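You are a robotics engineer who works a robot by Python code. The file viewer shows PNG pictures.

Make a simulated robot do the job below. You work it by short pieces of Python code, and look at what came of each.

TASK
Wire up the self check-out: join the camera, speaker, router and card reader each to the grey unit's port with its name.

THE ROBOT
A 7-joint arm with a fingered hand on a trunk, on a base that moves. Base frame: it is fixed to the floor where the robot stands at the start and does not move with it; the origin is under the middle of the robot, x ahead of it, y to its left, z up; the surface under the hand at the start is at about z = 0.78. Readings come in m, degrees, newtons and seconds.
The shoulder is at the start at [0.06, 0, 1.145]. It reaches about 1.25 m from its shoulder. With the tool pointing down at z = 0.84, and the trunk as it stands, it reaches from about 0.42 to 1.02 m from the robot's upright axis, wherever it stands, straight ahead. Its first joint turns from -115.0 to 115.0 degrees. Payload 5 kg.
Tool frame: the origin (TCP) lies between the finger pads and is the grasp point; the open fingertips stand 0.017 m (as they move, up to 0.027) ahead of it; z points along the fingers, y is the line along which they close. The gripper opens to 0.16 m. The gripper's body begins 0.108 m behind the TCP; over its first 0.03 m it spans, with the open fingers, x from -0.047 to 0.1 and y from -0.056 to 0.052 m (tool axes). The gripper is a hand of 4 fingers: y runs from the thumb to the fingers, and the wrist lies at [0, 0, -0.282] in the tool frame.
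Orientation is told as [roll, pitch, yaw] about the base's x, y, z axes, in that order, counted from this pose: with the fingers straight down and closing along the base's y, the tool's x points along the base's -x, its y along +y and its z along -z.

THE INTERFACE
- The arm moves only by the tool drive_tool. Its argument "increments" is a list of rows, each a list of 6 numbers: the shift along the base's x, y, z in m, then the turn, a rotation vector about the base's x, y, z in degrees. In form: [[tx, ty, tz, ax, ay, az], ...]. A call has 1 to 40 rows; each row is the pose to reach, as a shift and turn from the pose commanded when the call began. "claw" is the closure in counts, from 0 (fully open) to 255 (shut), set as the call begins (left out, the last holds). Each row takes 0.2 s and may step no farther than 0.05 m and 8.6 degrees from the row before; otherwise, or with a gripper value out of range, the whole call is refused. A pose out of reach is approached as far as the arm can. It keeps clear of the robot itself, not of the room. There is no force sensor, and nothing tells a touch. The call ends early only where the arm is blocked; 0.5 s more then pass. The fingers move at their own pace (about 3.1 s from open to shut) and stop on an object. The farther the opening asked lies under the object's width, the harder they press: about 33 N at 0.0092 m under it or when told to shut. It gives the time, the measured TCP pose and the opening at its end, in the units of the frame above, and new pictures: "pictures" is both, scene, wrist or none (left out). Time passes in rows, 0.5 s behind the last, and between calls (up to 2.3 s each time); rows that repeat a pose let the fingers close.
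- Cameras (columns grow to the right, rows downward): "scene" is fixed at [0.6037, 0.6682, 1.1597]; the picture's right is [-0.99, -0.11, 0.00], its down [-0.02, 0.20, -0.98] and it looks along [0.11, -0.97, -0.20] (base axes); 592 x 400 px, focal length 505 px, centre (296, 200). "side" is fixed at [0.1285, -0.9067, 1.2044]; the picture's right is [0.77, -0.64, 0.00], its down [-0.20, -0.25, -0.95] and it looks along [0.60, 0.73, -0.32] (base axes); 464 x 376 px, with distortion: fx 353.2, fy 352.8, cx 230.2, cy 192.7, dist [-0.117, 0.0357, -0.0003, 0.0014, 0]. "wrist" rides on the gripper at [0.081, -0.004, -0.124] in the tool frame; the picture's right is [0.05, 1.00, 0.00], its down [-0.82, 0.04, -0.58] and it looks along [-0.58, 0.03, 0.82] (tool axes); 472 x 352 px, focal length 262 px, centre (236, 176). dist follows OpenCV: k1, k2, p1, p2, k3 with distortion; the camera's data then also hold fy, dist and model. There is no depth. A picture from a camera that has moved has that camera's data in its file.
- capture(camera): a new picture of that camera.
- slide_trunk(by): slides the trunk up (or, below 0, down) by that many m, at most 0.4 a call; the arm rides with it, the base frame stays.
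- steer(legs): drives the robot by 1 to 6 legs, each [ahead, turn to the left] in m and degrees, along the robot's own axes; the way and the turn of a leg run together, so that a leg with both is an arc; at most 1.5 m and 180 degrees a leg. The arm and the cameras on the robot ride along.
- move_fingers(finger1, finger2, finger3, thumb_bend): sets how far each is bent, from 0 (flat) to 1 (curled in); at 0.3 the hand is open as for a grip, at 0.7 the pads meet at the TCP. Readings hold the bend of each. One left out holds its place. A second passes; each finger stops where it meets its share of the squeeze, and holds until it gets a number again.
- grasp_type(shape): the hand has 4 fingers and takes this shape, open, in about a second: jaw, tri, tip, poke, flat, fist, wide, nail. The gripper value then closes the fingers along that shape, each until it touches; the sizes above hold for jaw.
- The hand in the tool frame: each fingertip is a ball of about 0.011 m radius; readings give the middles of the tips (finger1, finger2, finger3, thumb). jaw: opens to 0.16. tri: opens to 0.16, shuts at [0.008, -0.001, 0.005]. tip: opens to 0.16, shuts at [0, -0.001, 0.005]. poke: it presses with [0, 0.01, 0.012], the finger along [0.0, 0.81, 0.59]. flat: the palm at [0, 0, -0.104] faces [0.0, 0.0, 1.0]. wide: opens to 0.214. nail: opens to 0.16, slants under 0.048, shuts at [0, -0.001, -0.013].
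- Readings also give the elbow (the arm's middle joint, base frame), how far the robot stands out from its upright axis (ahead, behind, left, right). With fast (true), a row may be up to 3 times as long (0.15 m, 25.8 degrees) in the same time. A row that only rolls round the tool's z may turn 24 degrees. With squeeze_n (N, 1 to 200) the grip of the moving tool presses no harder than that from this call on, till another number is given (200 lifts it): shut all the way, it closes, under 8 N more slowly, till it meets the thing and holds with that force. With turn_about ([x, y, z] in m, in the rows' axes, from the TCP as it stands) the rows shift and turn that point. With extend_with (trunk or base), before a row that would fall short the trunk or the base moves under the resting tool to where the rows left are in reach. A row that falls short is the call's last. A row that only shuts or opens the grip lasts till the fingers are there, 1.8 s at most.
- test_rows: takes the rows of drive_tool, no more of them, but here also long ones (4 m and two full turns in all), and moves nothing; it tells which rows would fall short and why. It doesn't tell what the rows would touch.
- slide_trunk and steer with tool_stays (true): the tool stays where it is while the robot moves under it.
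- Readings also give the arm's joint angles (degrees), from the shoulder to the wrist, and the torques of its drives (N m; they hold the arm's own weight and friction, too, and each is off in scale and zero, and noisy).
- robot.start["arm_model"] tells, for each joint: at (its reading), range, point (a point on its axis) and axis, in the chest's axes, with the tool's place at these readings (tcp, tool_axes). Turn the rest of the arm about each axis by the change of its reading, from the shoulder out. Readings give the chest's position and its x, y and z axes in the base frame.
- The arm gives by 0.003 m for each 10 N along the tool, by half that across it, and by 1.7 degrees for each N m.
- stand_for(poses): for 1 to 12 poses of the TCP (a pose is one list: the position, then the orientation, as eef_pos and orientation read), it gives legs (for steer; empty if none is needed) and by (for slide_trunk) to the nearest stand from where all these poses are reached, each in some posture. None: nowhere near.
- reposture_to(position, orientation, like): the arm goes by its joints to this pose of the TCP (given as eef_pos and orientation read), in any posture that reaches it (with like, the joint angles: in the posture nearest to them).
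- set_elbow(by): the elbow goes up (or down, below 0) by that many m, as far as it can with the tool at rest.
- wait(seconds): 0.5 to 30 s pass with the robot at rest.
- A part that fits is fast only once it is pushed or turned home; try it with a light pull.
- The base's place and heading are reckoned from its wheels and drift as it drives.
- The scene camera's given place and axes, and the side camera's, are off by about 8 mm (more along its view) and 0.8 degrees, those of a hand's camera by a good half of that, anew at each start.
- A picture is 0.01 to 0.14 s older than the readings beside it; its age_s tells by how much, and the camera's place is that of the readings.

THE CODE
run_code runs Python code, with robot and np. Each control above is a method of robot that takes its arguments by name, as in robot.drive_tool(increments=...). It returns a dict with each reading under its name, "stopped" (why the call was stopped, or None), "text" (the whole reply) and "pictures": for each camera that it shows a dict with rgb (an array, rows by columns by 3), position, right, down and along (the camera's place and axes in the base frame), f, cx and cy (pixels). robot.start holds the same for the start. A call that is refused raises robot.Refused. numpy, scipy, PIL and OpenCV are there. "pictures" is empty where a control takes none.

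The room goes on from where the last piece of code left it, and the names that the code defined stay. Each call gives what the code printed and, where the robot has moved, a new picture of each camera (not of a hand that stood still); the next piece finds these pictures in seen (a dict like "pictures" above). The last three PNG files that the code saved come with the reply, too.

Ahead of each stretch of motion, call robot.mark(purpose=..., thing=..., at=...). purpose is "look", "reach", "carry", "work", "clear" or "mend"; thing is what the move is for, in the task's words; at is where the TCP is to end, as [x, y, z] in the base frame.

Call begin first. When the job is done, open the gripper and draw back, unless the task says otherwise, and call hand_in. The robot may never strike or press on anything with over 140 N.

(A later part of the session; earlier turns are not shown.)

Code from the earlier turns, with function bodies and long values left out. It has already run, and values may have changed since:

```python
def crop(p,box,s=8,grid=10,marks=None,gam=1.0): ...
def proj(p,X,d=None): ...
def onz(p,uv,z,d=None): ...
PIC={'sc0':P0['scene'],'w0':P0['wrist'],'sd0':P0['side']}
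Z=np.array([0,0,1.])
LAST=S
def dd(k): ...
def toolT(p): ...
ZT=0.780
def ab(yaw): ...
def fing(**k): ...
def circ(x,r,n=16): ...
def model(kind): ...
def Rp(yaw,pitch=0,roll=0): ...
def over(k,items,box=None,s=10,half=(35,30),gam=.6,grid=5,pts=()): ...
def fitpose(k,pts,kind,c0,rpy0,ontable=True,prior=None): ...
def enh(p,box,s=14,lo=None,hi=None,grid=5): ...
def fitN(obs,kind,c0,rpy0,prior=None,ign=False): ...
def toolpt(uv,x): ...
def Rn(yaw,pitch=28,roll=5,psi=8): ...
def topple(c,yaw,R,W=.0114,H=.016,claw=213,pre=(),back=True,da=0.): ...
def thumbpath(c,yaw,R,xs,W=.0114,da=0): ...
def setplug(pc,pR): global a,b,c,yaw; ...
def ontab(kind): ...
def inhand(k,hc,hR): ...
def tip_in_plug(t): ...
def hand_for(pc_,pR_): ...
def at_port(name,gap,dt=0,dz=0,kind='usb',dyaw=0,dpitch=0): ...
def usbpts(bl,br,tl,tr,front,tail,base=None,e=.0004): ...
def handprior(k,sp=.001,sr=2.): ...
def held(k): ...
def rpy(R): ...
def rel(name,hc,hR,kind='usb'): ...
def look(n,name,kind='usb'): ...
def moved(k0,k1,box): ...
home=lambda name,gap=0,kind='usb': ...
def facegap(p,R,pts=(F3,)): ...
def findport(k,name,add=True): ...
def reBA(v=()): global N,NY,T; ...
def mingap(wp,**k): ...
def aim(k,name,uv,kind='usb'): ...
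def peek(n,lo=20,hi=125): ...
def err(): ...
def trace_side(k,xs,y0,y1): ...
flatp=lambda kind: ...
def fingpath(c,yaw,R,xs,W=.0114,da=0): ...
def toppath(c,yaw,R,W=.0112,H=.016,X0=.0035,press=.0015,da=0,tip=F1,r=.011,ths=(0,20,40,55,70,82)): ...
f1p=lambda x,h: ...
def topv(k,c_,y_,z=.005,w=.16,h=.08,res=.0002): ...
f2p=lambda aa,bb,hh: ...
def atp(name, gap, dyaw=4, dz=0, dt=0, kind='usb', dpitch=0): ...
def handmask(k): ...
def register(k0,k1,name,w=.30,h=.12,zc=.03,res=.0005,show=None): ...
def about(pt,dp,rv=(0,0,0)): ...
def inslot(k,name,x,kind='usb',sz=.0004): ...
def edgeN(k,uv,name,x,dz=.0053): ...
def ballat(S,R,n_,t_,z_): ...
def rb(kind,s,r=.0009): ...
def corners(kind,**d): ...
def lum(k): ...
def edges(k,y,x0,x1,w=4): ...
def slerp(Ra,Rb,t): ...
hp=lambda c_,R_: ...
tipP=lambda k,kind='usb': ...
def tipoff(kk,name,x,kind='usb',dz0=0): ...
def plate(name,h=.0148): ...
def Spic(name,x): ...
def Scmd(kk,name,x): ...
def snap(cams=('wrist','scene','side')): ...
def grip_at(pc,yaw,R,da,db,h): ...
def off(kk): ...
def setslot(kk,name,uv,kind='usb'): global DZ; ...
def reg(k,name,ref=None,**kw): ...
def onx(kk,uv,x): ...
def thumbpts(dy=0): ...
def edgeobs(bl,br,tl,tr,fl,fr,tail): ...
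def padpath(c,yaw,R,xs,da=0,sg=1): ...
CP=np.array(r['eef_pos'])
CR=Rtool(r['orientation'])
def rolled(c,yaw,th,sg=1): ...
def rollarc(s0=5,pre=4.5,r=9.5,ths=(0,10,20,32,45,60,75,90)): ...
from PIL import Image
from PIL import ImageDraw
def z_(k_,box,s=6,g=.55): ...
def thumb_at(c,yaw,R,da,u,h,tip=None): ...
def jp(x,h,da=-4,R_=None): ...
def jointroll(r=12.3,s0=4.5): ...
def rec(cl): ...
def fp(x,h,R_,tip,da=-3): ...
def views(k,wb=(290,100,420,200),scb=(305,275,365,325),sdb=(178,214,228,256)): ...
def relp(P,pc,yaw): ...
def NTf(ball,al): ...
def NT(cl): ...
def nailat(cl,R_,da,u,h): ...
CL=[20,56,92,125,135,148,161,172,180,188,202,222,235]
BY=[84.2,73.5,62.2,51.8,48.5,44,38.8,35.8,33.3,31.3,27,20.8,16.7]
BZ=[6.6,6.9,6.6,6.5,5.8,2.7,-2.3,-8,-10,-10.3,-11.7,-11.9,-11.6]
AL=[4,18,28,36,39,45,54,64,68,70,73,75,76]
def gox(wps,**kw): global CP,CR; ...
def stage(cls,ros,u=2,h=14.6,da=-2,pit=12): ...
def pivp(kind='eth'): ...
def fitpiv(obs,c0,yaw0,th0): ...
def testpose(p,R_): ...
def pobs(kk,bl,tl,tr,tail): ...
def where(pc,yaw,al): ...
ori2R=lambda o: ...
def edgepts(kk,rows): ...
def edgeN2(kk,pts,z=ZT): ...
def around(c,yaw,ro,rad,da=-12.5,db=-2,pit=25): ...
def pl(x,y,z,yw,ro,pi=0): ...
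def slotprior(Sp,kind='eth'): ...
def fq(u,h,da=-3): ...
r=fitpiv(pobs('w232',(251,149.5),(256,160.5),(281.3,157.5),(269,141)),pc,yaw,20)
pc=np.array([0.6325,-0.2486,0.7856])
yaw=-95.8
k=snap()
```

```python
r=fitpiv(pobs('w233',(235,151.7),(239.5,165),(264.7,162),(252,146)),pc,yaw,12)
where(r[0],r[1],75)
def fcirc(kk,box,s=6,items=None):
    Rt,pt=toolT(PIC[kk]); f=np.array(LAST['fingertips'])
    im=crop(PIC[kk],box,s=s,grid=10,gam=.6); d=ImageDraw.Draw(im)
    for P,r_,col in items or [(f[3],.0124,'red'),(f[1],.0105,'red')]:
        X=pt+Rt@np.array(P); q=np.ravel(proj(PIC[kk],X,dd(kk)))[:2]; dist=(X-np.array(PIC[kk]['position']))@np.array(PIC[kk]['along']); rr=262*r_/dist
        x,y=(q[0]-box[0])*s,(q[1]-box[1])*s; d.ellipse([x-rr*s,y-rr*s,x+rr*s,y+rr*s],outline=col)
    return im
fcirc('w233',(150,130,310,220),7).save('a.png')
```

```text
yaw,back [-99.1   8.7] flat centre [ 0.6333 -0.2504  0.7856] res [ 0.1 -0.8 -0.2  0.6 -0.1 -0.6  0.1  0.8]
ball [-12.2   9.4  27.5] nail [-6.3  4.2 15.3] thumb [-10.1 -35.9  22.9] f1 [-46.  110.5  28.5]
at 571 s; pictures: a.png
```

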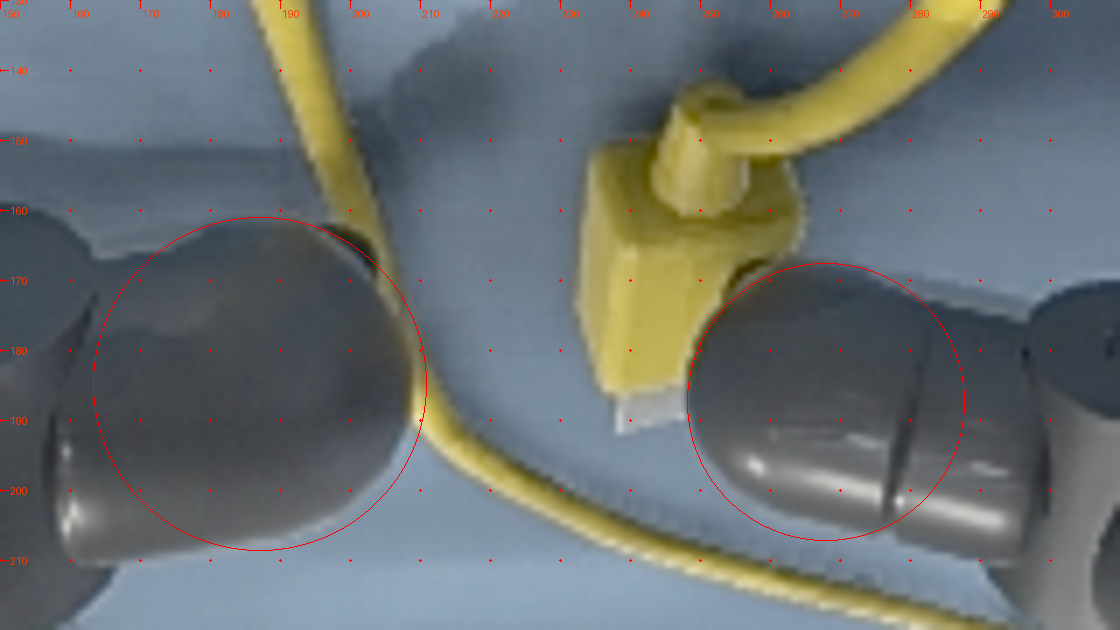

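```python
pc=np.array([0.6330,-0.2497,0.7856]);yaw=-97.5;a,b=ab(yaw)
CL=list(CL)+[255];AL=list(AL)+[77];BY=list(BY)+[10.6];BZ=list(BZ)+[-11.6]
gox([nailat(238,Rn(yaw,30,8,0),-6.5,2.8,13.9)],claw=238)
k=snap();views(k,(170,120,290,210));print(k);where(pc,yaw,76)
```

```text
571.9 None err [-0.9  0.1 -0.6] [-0.0001, 0.0146, -0.0121] [-0.0006, -0.0196, -0.0142] 0.0132
snap 234
234
ball [-12.9   6.3  25.4] nail [-6.6  0.7 13.6] thumb [-13.7 -27.9  22.8] f1 [-36.8 109.5  21. ]
at 572 s; pictures: scene, wrist, side, a.png, b.png
```

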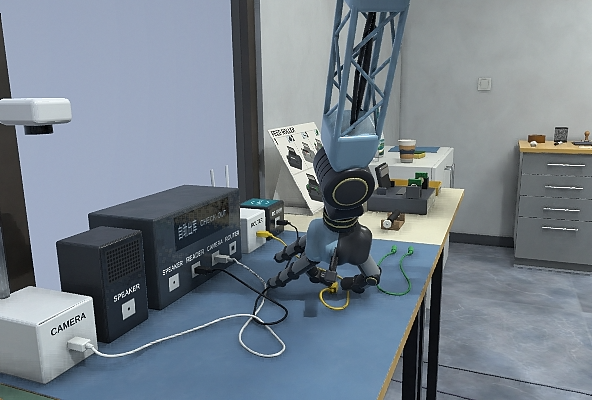

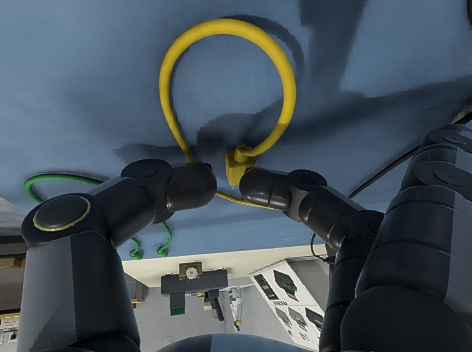

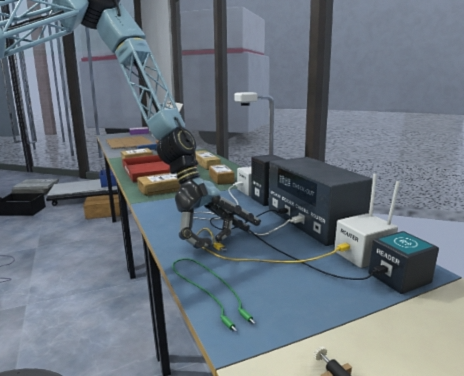

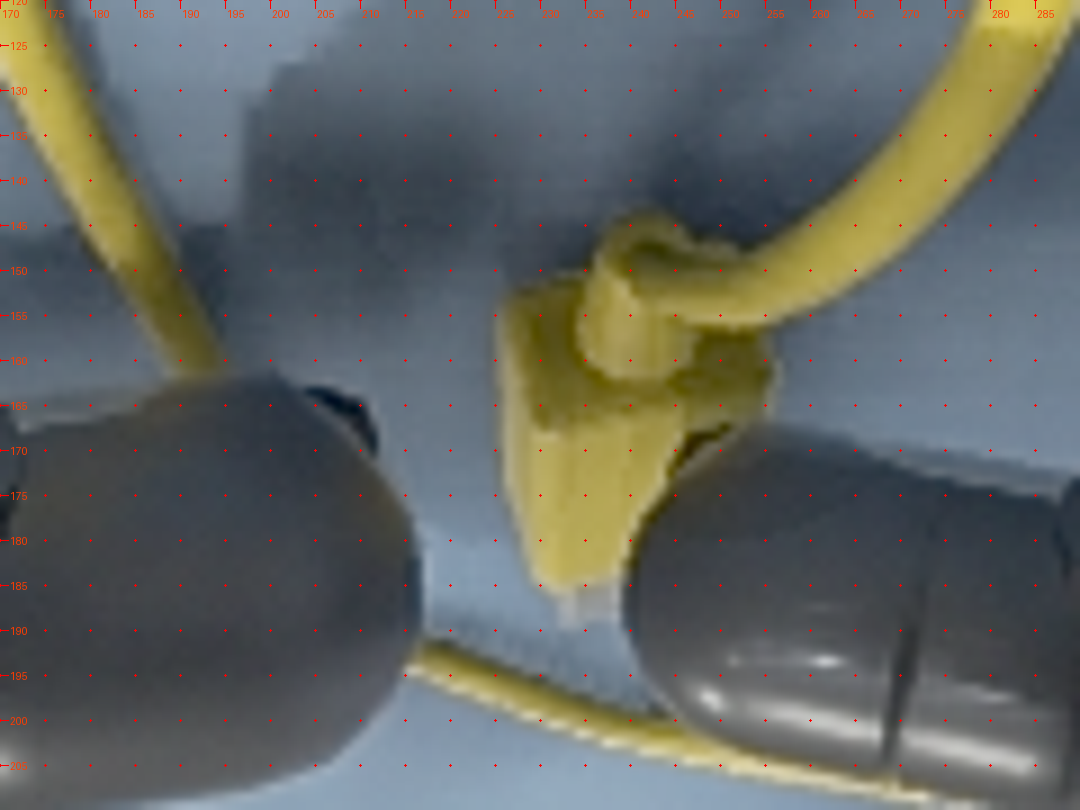

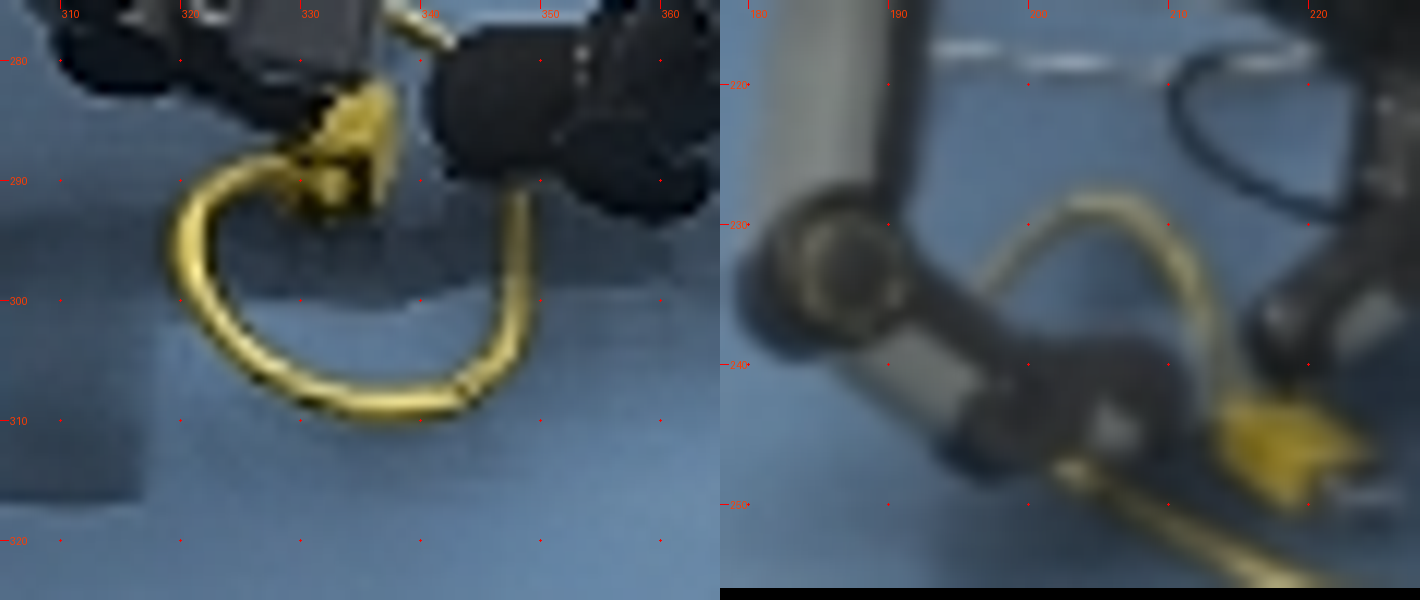

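```python
r=fitpiv(pobs('w234',(226,153),(230.5,167),(256,163),(242,147)),pc,yaw,12)
where(r[0],r[1],76)
ks=[k for k in range(130,228,4) if 'w%d'%k in PIC]
sh=Image.new('RGB',(6*240,4*200+200))
for i,k in enumerate(ks[:30]):
    im=Image.fromarray(PIC['w%d'%k]['rgb']).crop((170,120,290,220)).resize((240,200)); ImageDraw.Draw(im).text((3,3),str(k),fill='red'); sh.paste(im,((i%6)*240,(i//6)*200))
sh.save('a.png')
```

```text
yaw,back [-98.8   8.7] flat centre [ 0.6338 -0.2486  0.7856] res [-0.  -1.1 -0.3  0.4  0.1 -1.   0.2  1.5]
ball [-11.8   5.4  25.4] nail [-5.4 -0.1 13.6] thumb [-11.7 -28.8  22.8] f1 [-38.1 108.   21. ]
at 572 s; pictures: a.png
```

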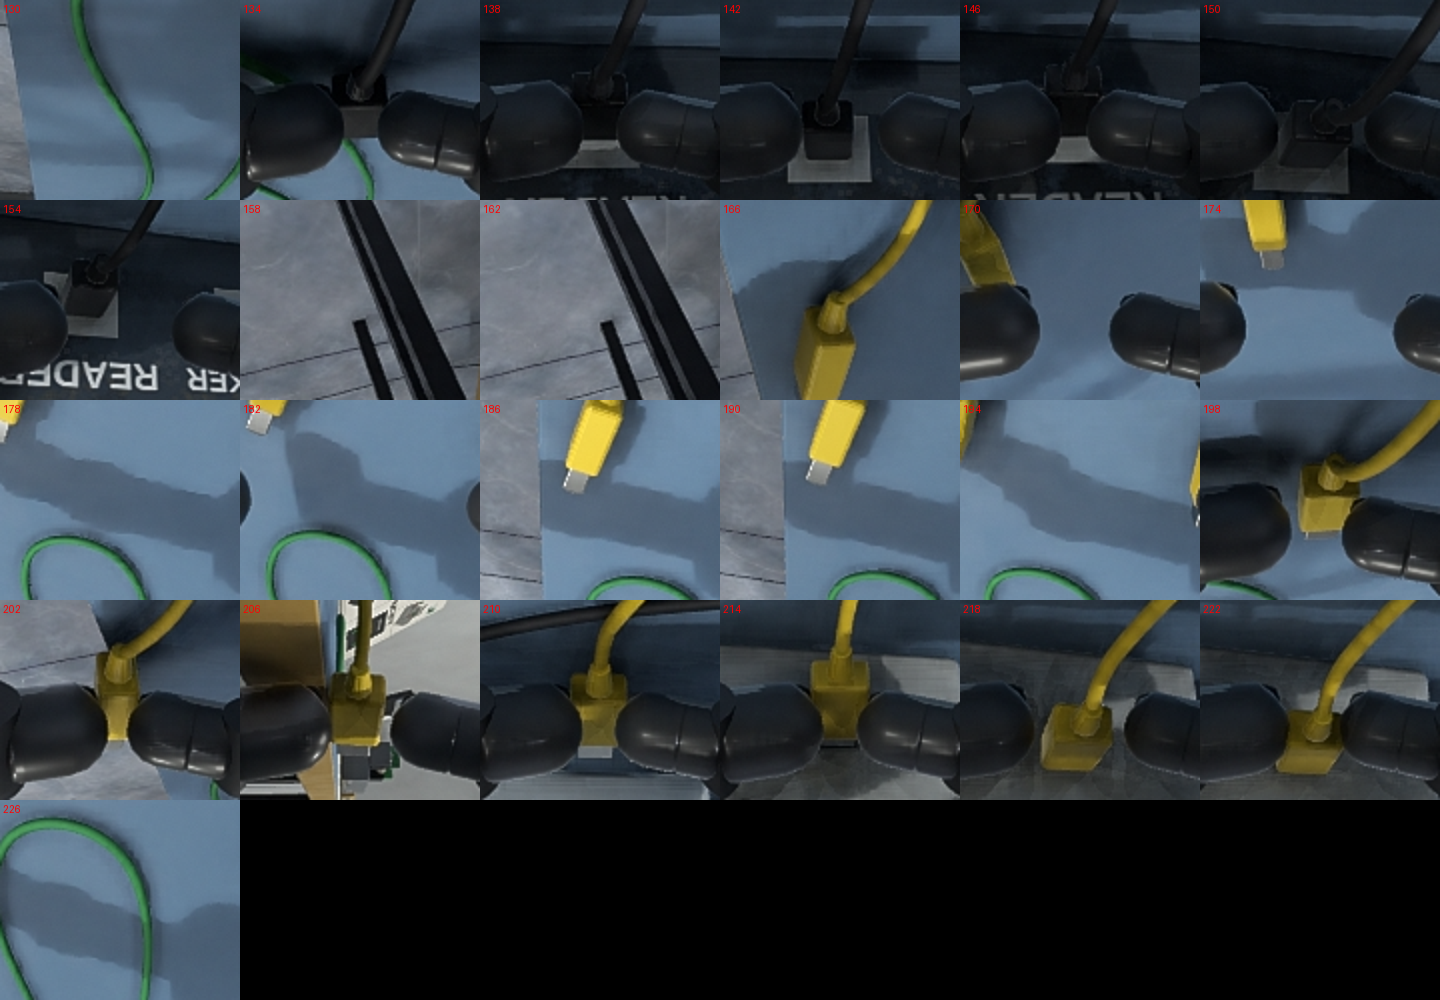

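```python
sh=Image.new('RGB',(1440,1120))
for i,k in enumerate([210,234,209,134]):
    sh.paste(crop(PIC['w%d'%k],(185,135,275,205),s=8,grid=5,gam=.55),((i%2)*720,(i//2)*560))
sh.save('a.png')
```

```text
at 572 s; pictures: a.png
```

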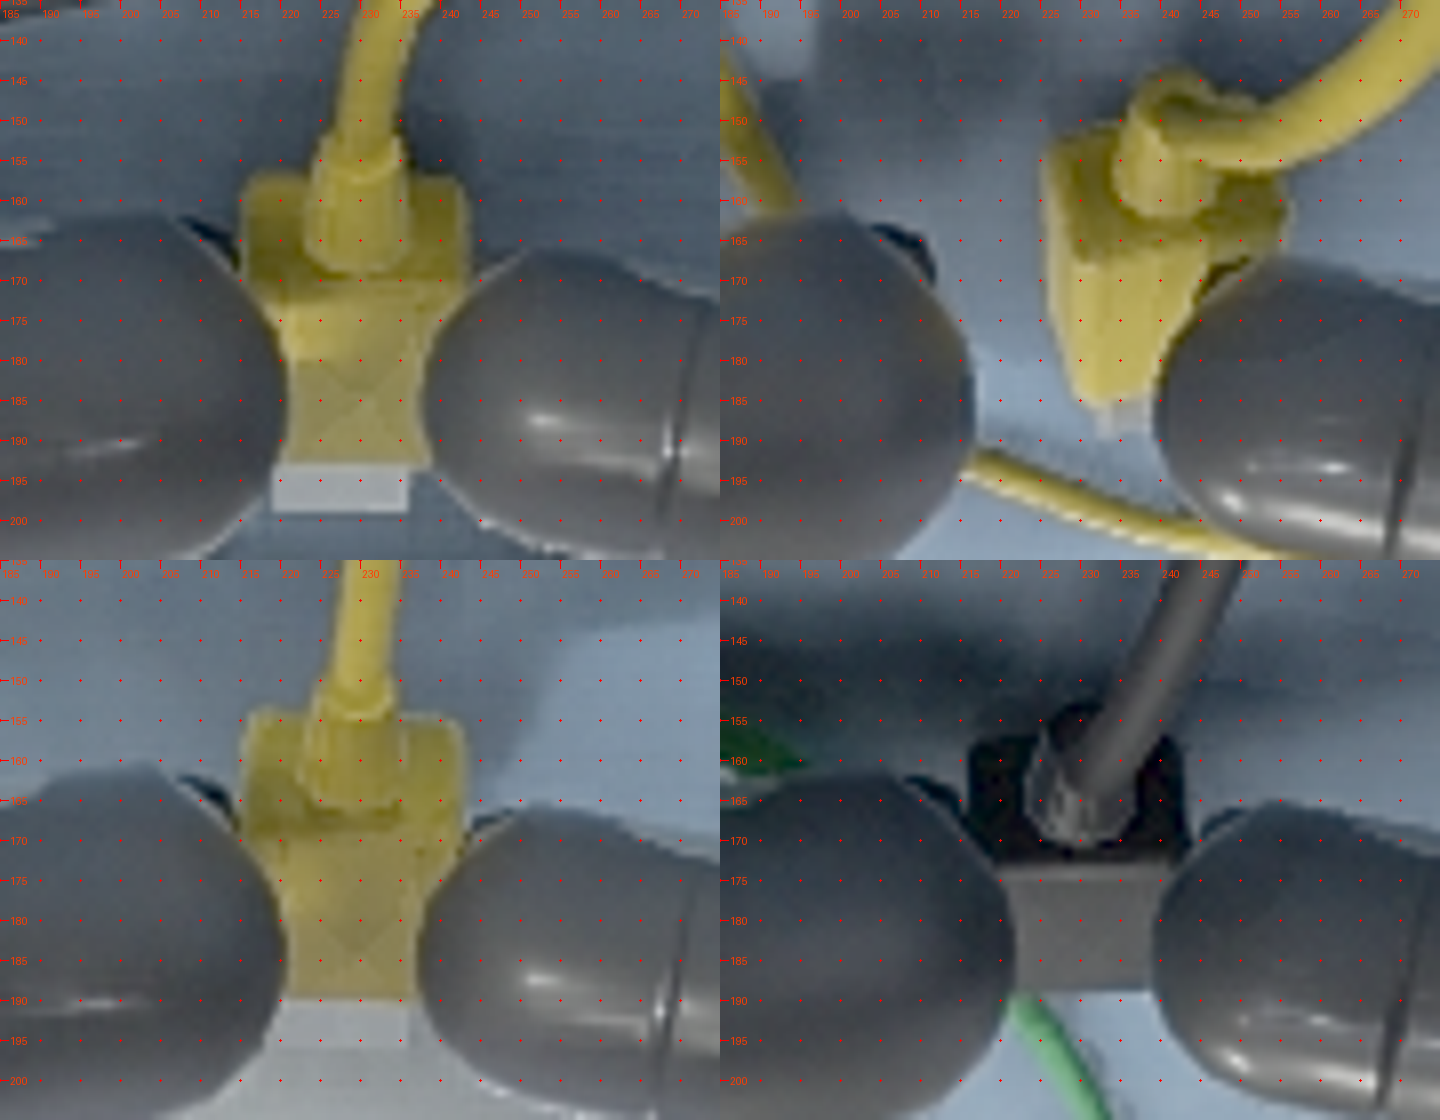

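```python
P0=CP.copy();R0_=CR.copy(); a,b=ab(-98.5)
gox([(P0+b*db*1e-3+Z*dz*1e-3,R0_) for db,dz in [(0.8,-1.0),(2,-1.7),(3.3,-2.2),(4.4,-2.9),(5.2,-3.7),(5.7,-4.6)]])
k=snap();views(k,(170,120,290,210));print(k);where(pc,yaw,76);print(LAST['joint torques'])
```

```text
573.7 None err [-1.3 -1.6  2.1] [0.0003, 0.0139, -0.0137] [-0.0002, -0.0186, -0.0134] 0.0104
snap 235
235
ball [-12.3  10.9  24.6] nail [-6.   5.4 12.8] thumb [-11.8 -21.2  20.1] f1 [-36.5 118.   21.3]
[-0.26, -39.43, -13.52, -5.29, -0.09, -1.03, -0.52]
at 574 s; pictures: scene, wrist, side, a.png, b.png
```

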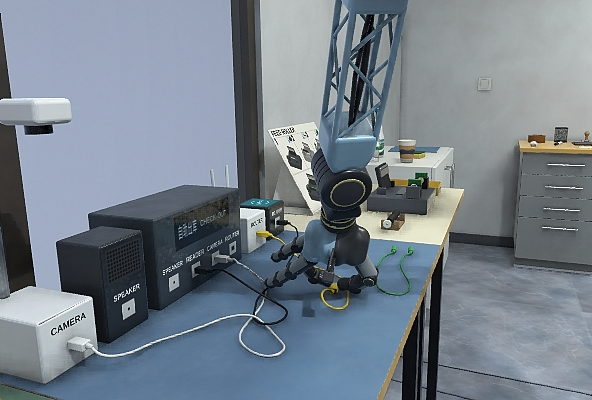

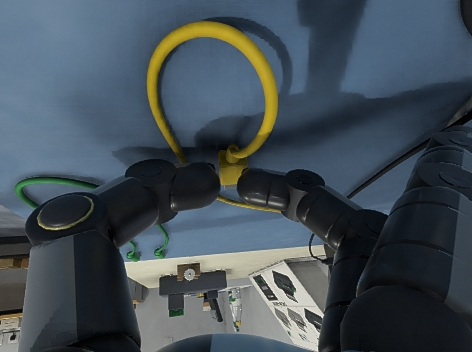

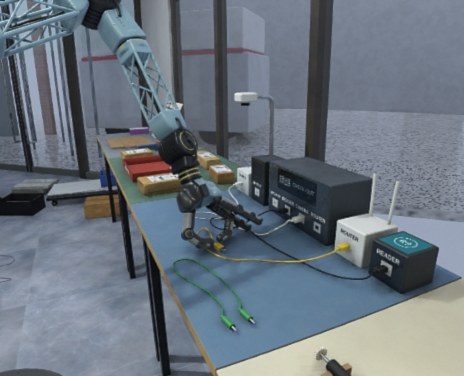

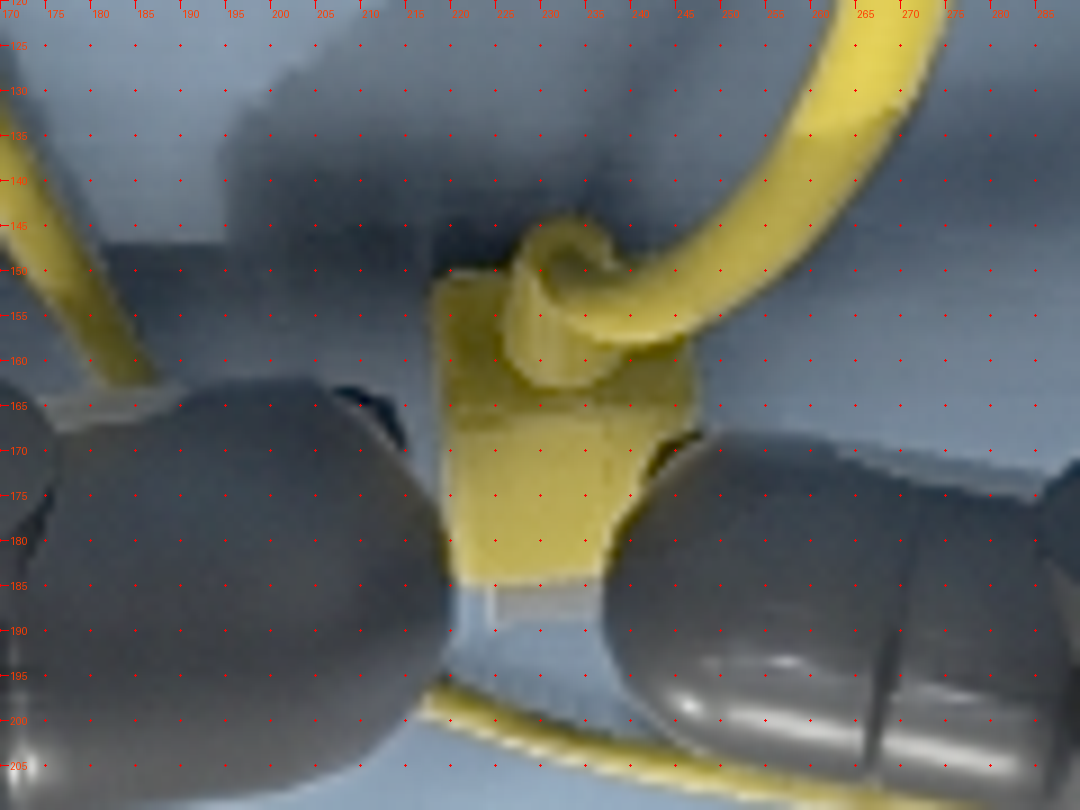

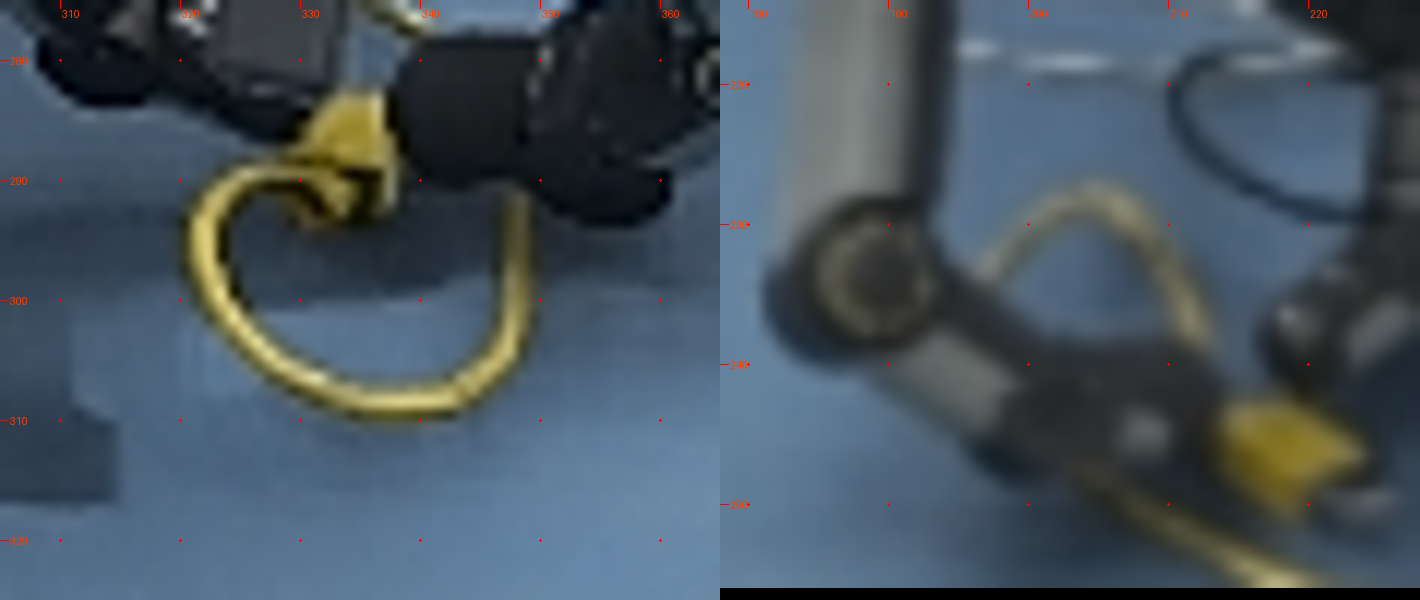

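```python
gox([(P0+b*db*1e-3+Z*dz*1e-3,R0_) for db,dz in [(6.7,-4.3),(7.7,-4.2),(8.7,-4.2)]])
k=snap();views(k,(170,120,290,210));print(k);where(pc,yaw,76);print(LAST['joint torques'])
```

```text
574.8 None err [-0.5 -0.1 -0.4] [0.0, 0.0176, -0.0103] [-0.0002, -0.0186, -0.0134] 0.0116
snap 236
236
ball [-11.8  18.6  20.3] nail [-5.5 13.   8.5] thumb [-13.2 -17.7  18. ] f1 [-39.7 126.8  24.3]
[0.18, -41.26, -16.88, -5.03, -0.23, -0.31, -0.28]
at 575 s; pictures: scene, wrist, side, a.png, b.png
```

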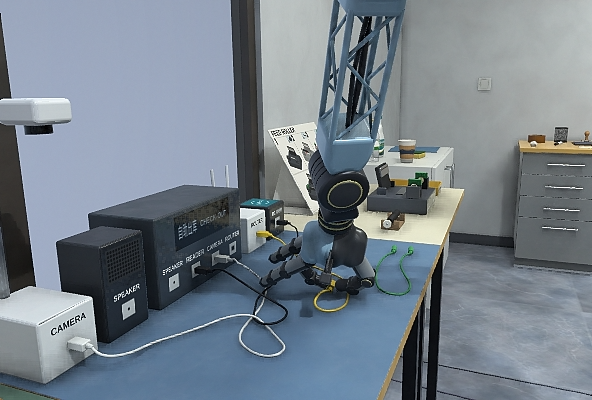

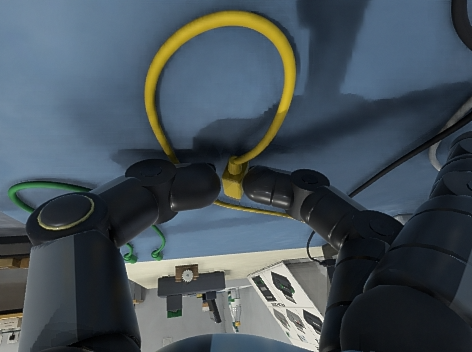

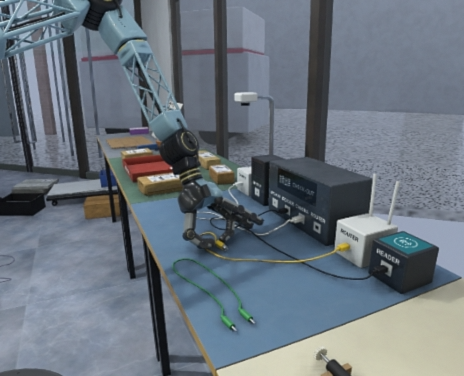

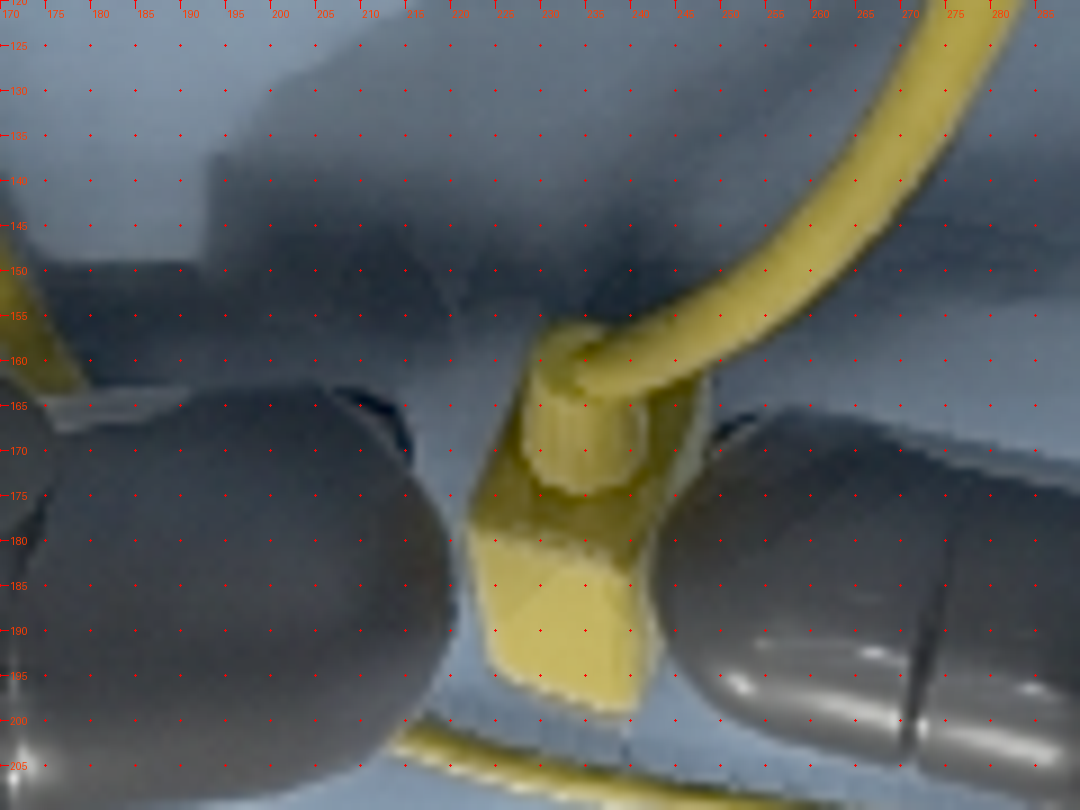

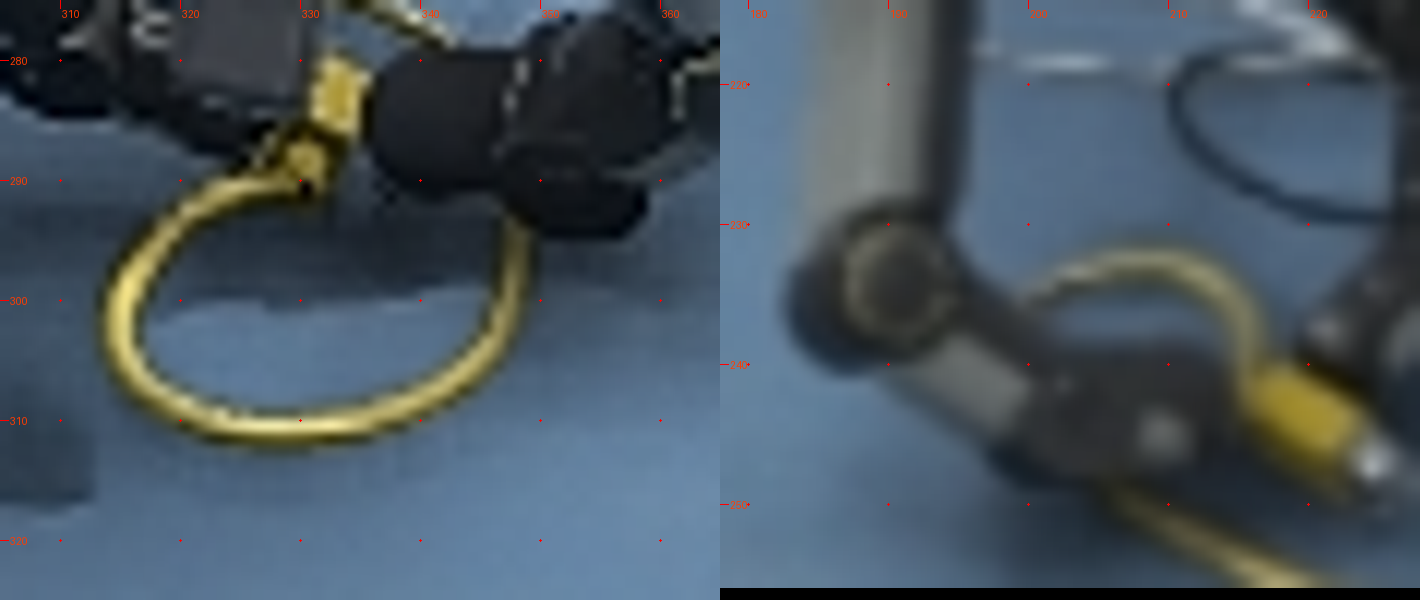

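```python
o={'w236':{('p',-0.0131,-0.0076,-0.0052):(222.3,178.7),('p',-0.0133,-0.0078,0.0054):(240.5,183.3),('p',-0.0133,0.0078,0.0054):(248.7,161.5),('p',-0.0225,0,0):(234.7,161),('p',0.0131,-0.0076,-0.0052):(224.7,194.5),('p',0.0131,-0.0076,0.0052):(240.3,199.3)}}
r=fitpiv(o,pc,yaw,68); where(r[0],r[1],76)
```

```text
yaw,back [-93.9  64.9] flat centre [ 0.6291 -0.2508  0.7856] res [ 0.2 -0.5 -0.4  0.5 -0.2 -1.   0.4  0.8  0.3  0.  -0.3 -0.1]
ball [-12.   23.1  20.3] nail [-6.  17.1  8.5] thumb [-15.7 -13.   18. ] f1 [-33.  132.9  24.3]
at 575 s; pictures: none, as the robot has not moved
```

```python
pc,yaw=r[0],-94.5; a,b=ab(yaw); P0=CP.copy()
robot.mark(purpose='mend',thing='yellow router plug, tipped flat again',at=[float(x) for x in P0+b*-.011+Z*.0075])
gox([(P0+b*db*1e-3+Z*dz*1e-3,R0_) for db,dz in [(-1.8,4.6),(-3.9,8.6),(-5.4,8.9),(-6.8,8.8),(-8.6,8.3),(-10.6,7.4)]])
k=snap();views(k,(170,120,290,210));print(k);where(pc,yaw,76);print(LAST['joint torques'])
```

```text
576.4 None err [-0.1 -1.4  0.3] [0.0003, 0.0156, -0.0122] [-0.0002, -0.0186, -0.0134] 0.0119
snap 237
237
ball [-12.2  10.8  29.6] nail [-6.2  4.9 17.8] thumb [-14.2 -23.1  26.1] f1 [-33.1 122.5  32.4]
[-0.31, -40.93, -17.0, -5.4, -0.03, -0.39, -0.38]
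at 577 s; pictures: scene, wrist, side, a.png, b.png
```

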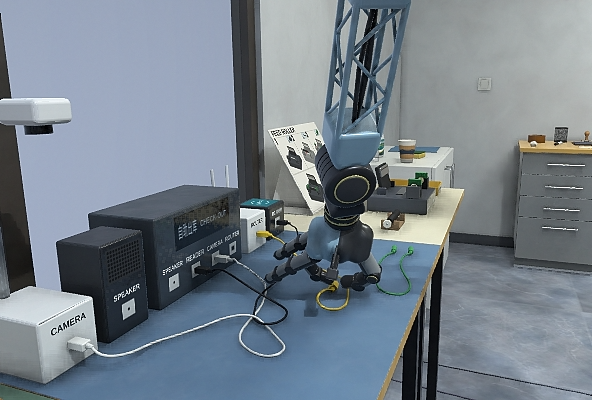

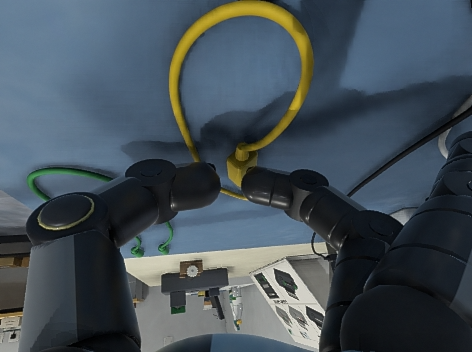

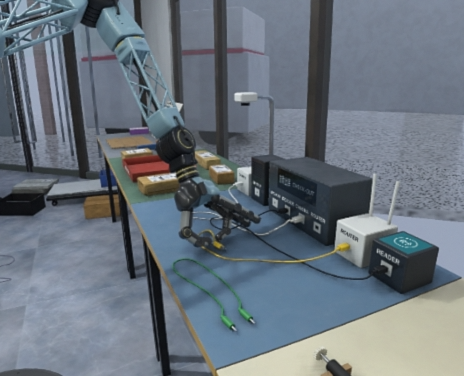

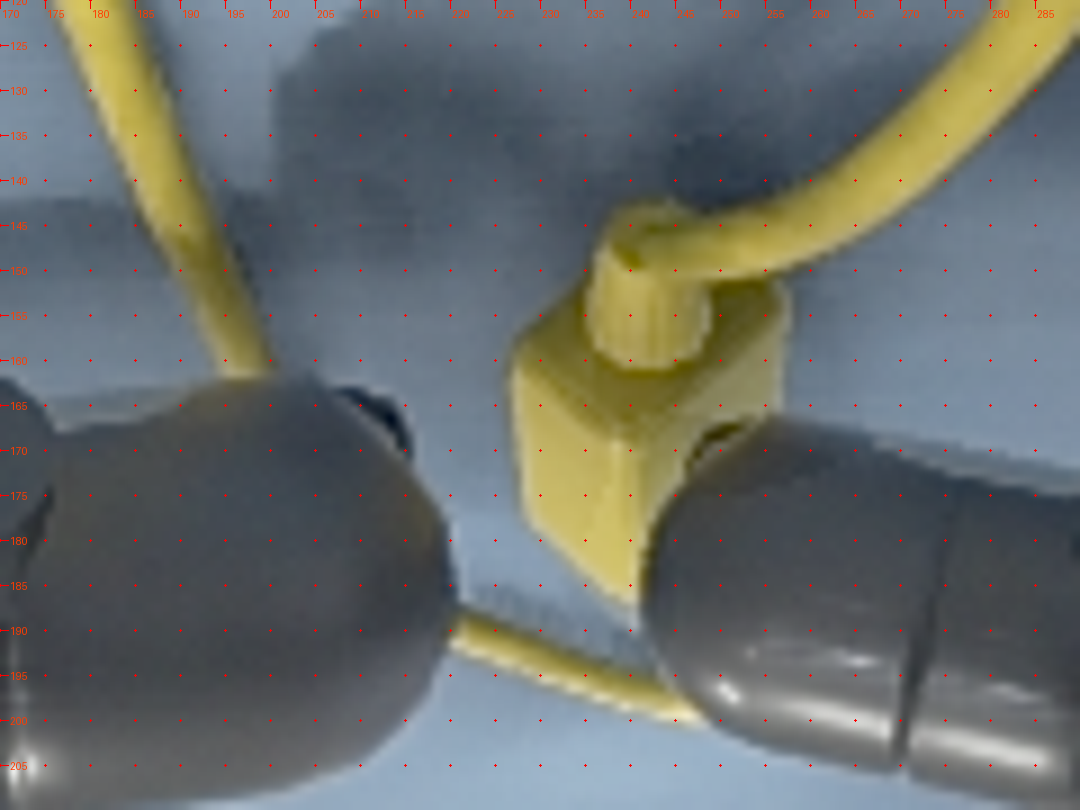

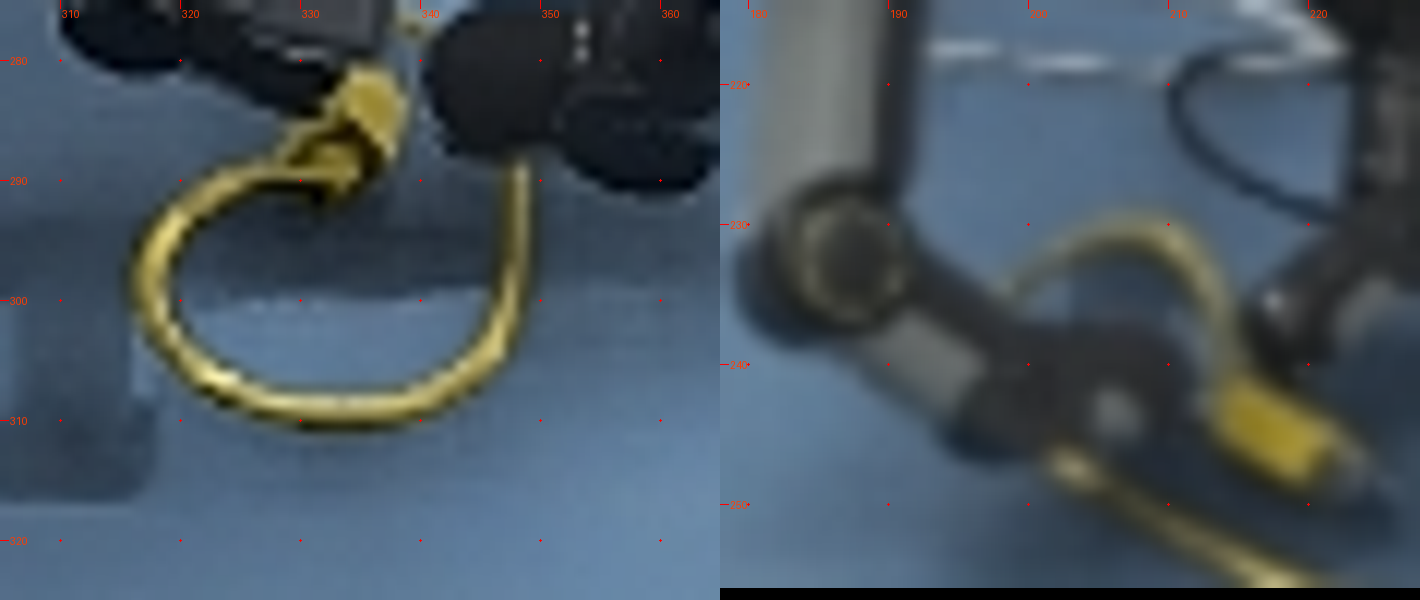

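```python
o={'w237':{('p',-0.0131,-0.0076,-0.0052):(227.3,160),('p',-0.0133,-0.0078,0.0054):(240,169),('p',-0.0133,0.0078,0.0054):(257.7,153.7),('p',-0.0225,0,0):(243.3,147),('p',0.0131,-0.0076,-0.0052):(228.7,178.3),('p',0.0131,-0.0076,0.0052):(240.3,187)}}
r=fitpiv(o,pc,yaw,40); where(r[0],r[1],76)
# nail in picture-consistent terms: intersect the visible nail px with the plane of the nail's station
def nailuv(kk,uv,pc_,yaw_,da):
    a_,b_=ab(yaw_); Rt,pt=toolT(PIC[kk]); o_=np.array(PIC[kk]['position'])
    P1=onz(PIC[kk],uv,ZT,dd(kk)); P2=onz(PIC[kk],uv,ZT+.03,dd(kk)); s1=(P1-pc_)@a_*1000; s2=(P2-pc_)@a_*1000
    return relp(P1+(P2-P1)*(da-s1)/(s2-s1),pc_,yaw_)
for da in (-10,-8,-6):
    print(da,[nailuv('w237',uv,r[0],r[1],da) for uv in [(246.3,171.5),(248,168),(252,166.7),(215.5,169),(213,164.5),(208,163)]])
```

```text
yaw,back [-94.5  40.9] flat centre [ 0.6283 -0.2484  0.7856] res [-0.2 -0.9  0.4  1.3  0.6 -1.  -0.5  0.7 -0.1 -0.5 -0.2  0.5]
ball [-9.9 11.8 29.6] nail [-3.9  5.9 17.8] thumb [-12.  -22.2  26.1] f1 [-30.8 123.5  32.4]
-10 [array([-10. ,   6.8,  18.6]), array([-10. ,   8.1,  16.5]), array([-10. ,  10.5,  15.9]), array([-10. , -10.9,  14.9]), array([-10. , -12.1,  11.8]), array([-10. , -15. ,  10.5])]
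-8 [array([-8. ,  7. , 17.7]), array([-8. ,  8.3, 15.5]), array([-8. , 10.7, 14.9]), array([ -8. , -10.9,  13.9]), array([ -8. , -12.2,  10.8]), array([ -8. , -15.1,   9.4])]
-6 [array([-6. ,  7.2, 16.7]), array([-6. ,  8.5, 14.5]), array([-6. , 11. , 13.9]), array([ -6. , -11. ,  12.9]), array([ -6. , -12.3,   9.7]), array([ -6. , -15.2,   8.4])]
at 577 s; pictures: none, as the robot has not moved
```

```python
pc,yaw=r[0],-94.5; a,b=ab(yaw); P0=CP.copy(); Q0=np.array([2,16.9])
def goQ(qs,**kw): return gox([(P0+b*(q[0]-Q0[0])*1e-3+Z*(q[1]-Q0[1])*1e-3+a*q[2]*1e-3,R0_) for q in qs],**kw)
goQ([(1.2,15.8,-.5),(1.2,14.9,-1),(1.8,14.5,-1.5)])
k=snap();views(k,(170,120,290,210));print(k);where(pc,yaw,76);print(LAST['joint torques'])
```

```text
577.6 None err [-0.9 -1.3  0.4] [0.0003, 0.0156, -0.0122] [-0.0002, -0.0186, -0.0134] 0.0119
snap 238
238
ball [-11.6  10.8  27.3] nail [-5.5  4.9 15.5] thumb [-13.6 -23.2  23.8] f1 [-32.4 122.4  30.1]
[-0.27, -40.63, -15.86, -4.61, 0.02, -0.35, -0.46]
at 578 s; pictures: scene, wrist, side, a.png, b.png
```

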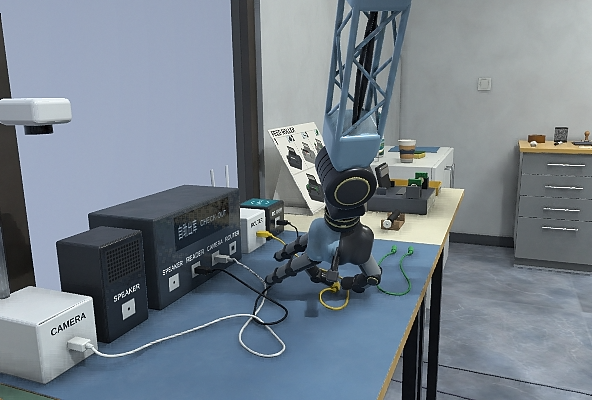

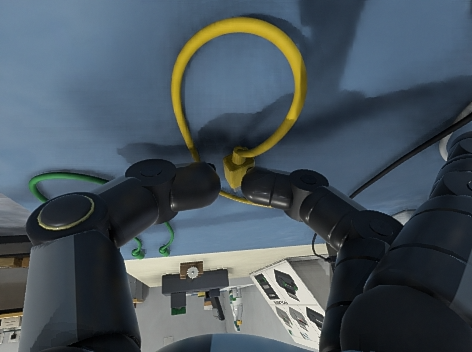

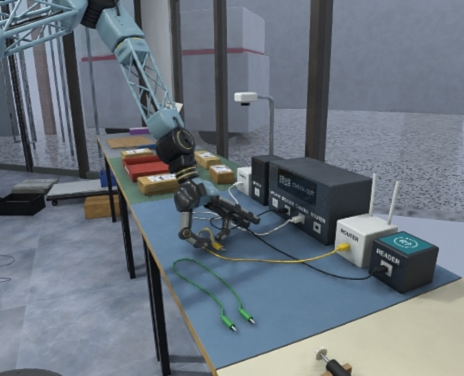

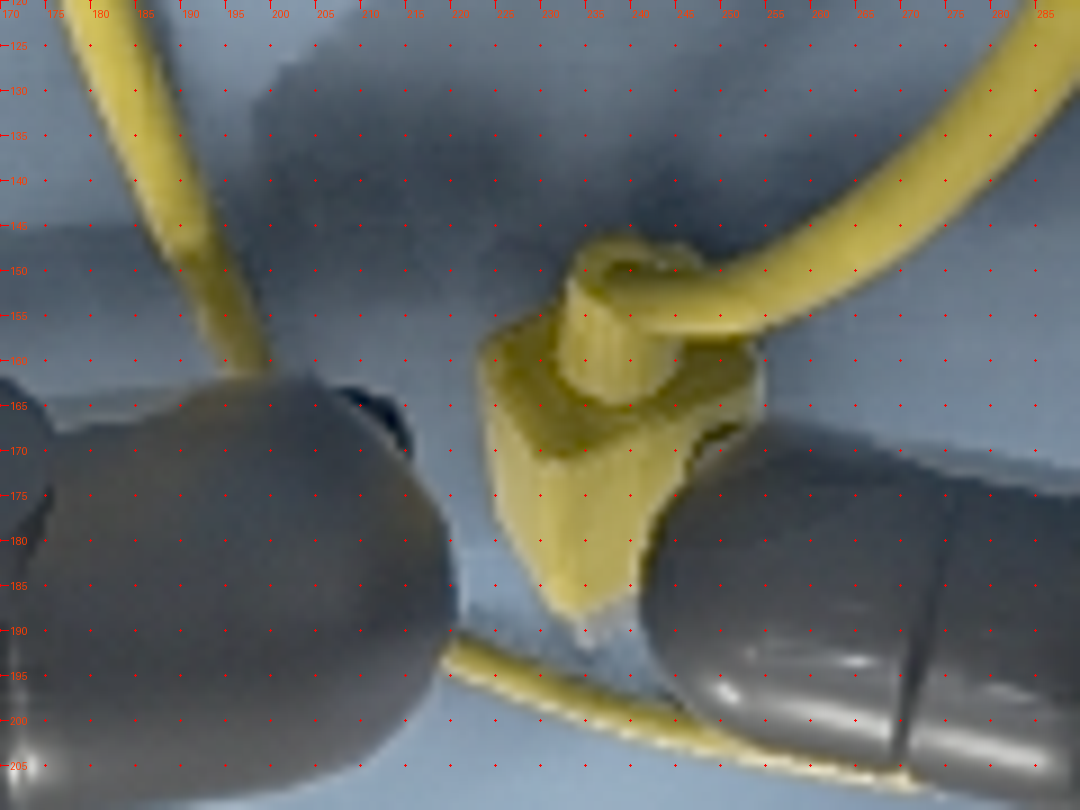

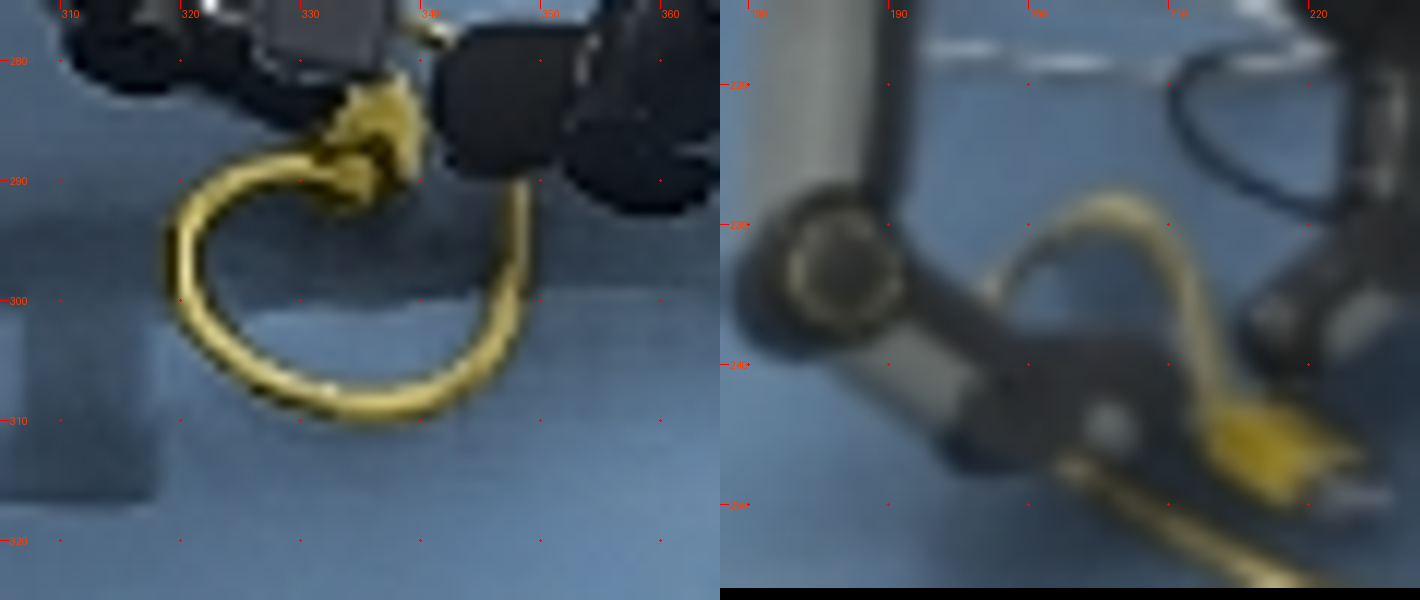

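```python
o={'w238':{('p',-0.0131,-0.0076,-0.0052):(223.7,158.5),('p',-0.0133,-0.0078,0.0054):(231.5,171.3),('p',-0.0133,0.0078,0.0054):(254.7,162.5),('p',-0.0225,0,0):(239,150.7),('p',0.0131,-0.0076,-0.0052):(225.7,177),('p',0.0131,-0.0076,0.0052):(232.7,188.7)}}
r=fitpiv(o,pc,yaw,20); where(r[0],r[1],76)
for da in (-10,-8,-6):
    print(da,[nailuv('w238',uv,r[0],r[1],da) for uv in [(246.3,171.5),(248,168),(252,166.7),(215.5,169),(213,164.5),(208,163)]])
```

```text
yaw,back [-94.   19.3] flat centre [ 0.6289 -0.2482  0.7856] res [-0.2 -0.8 -0.5  1.1  0.7 -0.9  0.1  0.8  0.1 -0.6 -0.2  0.6]
ball [-11.2  10.2  27.3] nail [-5.3  4.3 15.5] thumb [-13.5 -23.7  23.8] f1 [-31.1 122.1  30.1]
-10 [array([-10. ,   5.7,  14.9]), array([-10. ,   7. ,  12.8]), array([-10. ,   9.4,  12.2]), array([-10. , -12. ,  11.2]), array([-10. , -13.2,   8. ]), array([-10. , -16.1,   6.7])]
-8 [array([-8. ,  5.8, 14. ]), array([-8. ,  7.1, 11.8]), array([-8. ,  9.6, 11.2]), array([ -8. , -12.1,  10.2]), array([ -8. , -13.3,   7. ]), array([ -8. , -16.2,   5.6])]
-6 [array([-6.,  6., 13.]), array([-6. ,  7.3, 10.8]), array([-6. ,  9.8, 10.3]), array([ -6. , -12.2,   9.2]), array([ -6. , -13.4,   5.9]), array([ -6. , -16.4,   4.5])]
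at 578 s; pictures: none, as the robot has not moved
```

```python
goQ([(3.6,14.2,-1.5),(5.1,13.5,-1.5),(5.6,12.2,-1.5),(5.6,10.8,-1.5),(5.4,9.3,-1.5)])
k=snap();views(k,(170,120,290,210));print(k);where(pc,yaw,76);print(LAST['joint torques'])
```

```text
579.3 None err [-1.1 -2.2  2.2] [0.0001, 0.0146, -0.0126] [-0.0002, -0.0186, -0.0134] 0.0118
snap 239
239
ball [-10.7  13.2  24.2] nail [-4.7  7.3 12.4] thumb [-12.7 -19.7  20.4] f1 [-31.4 126.   26.6]
[0.21, -37.51, -13.03, -4.88, -0.07, -0.53, -0.56]
at 579 s; pictures: scene, wrist, side, a.png, b.png
```

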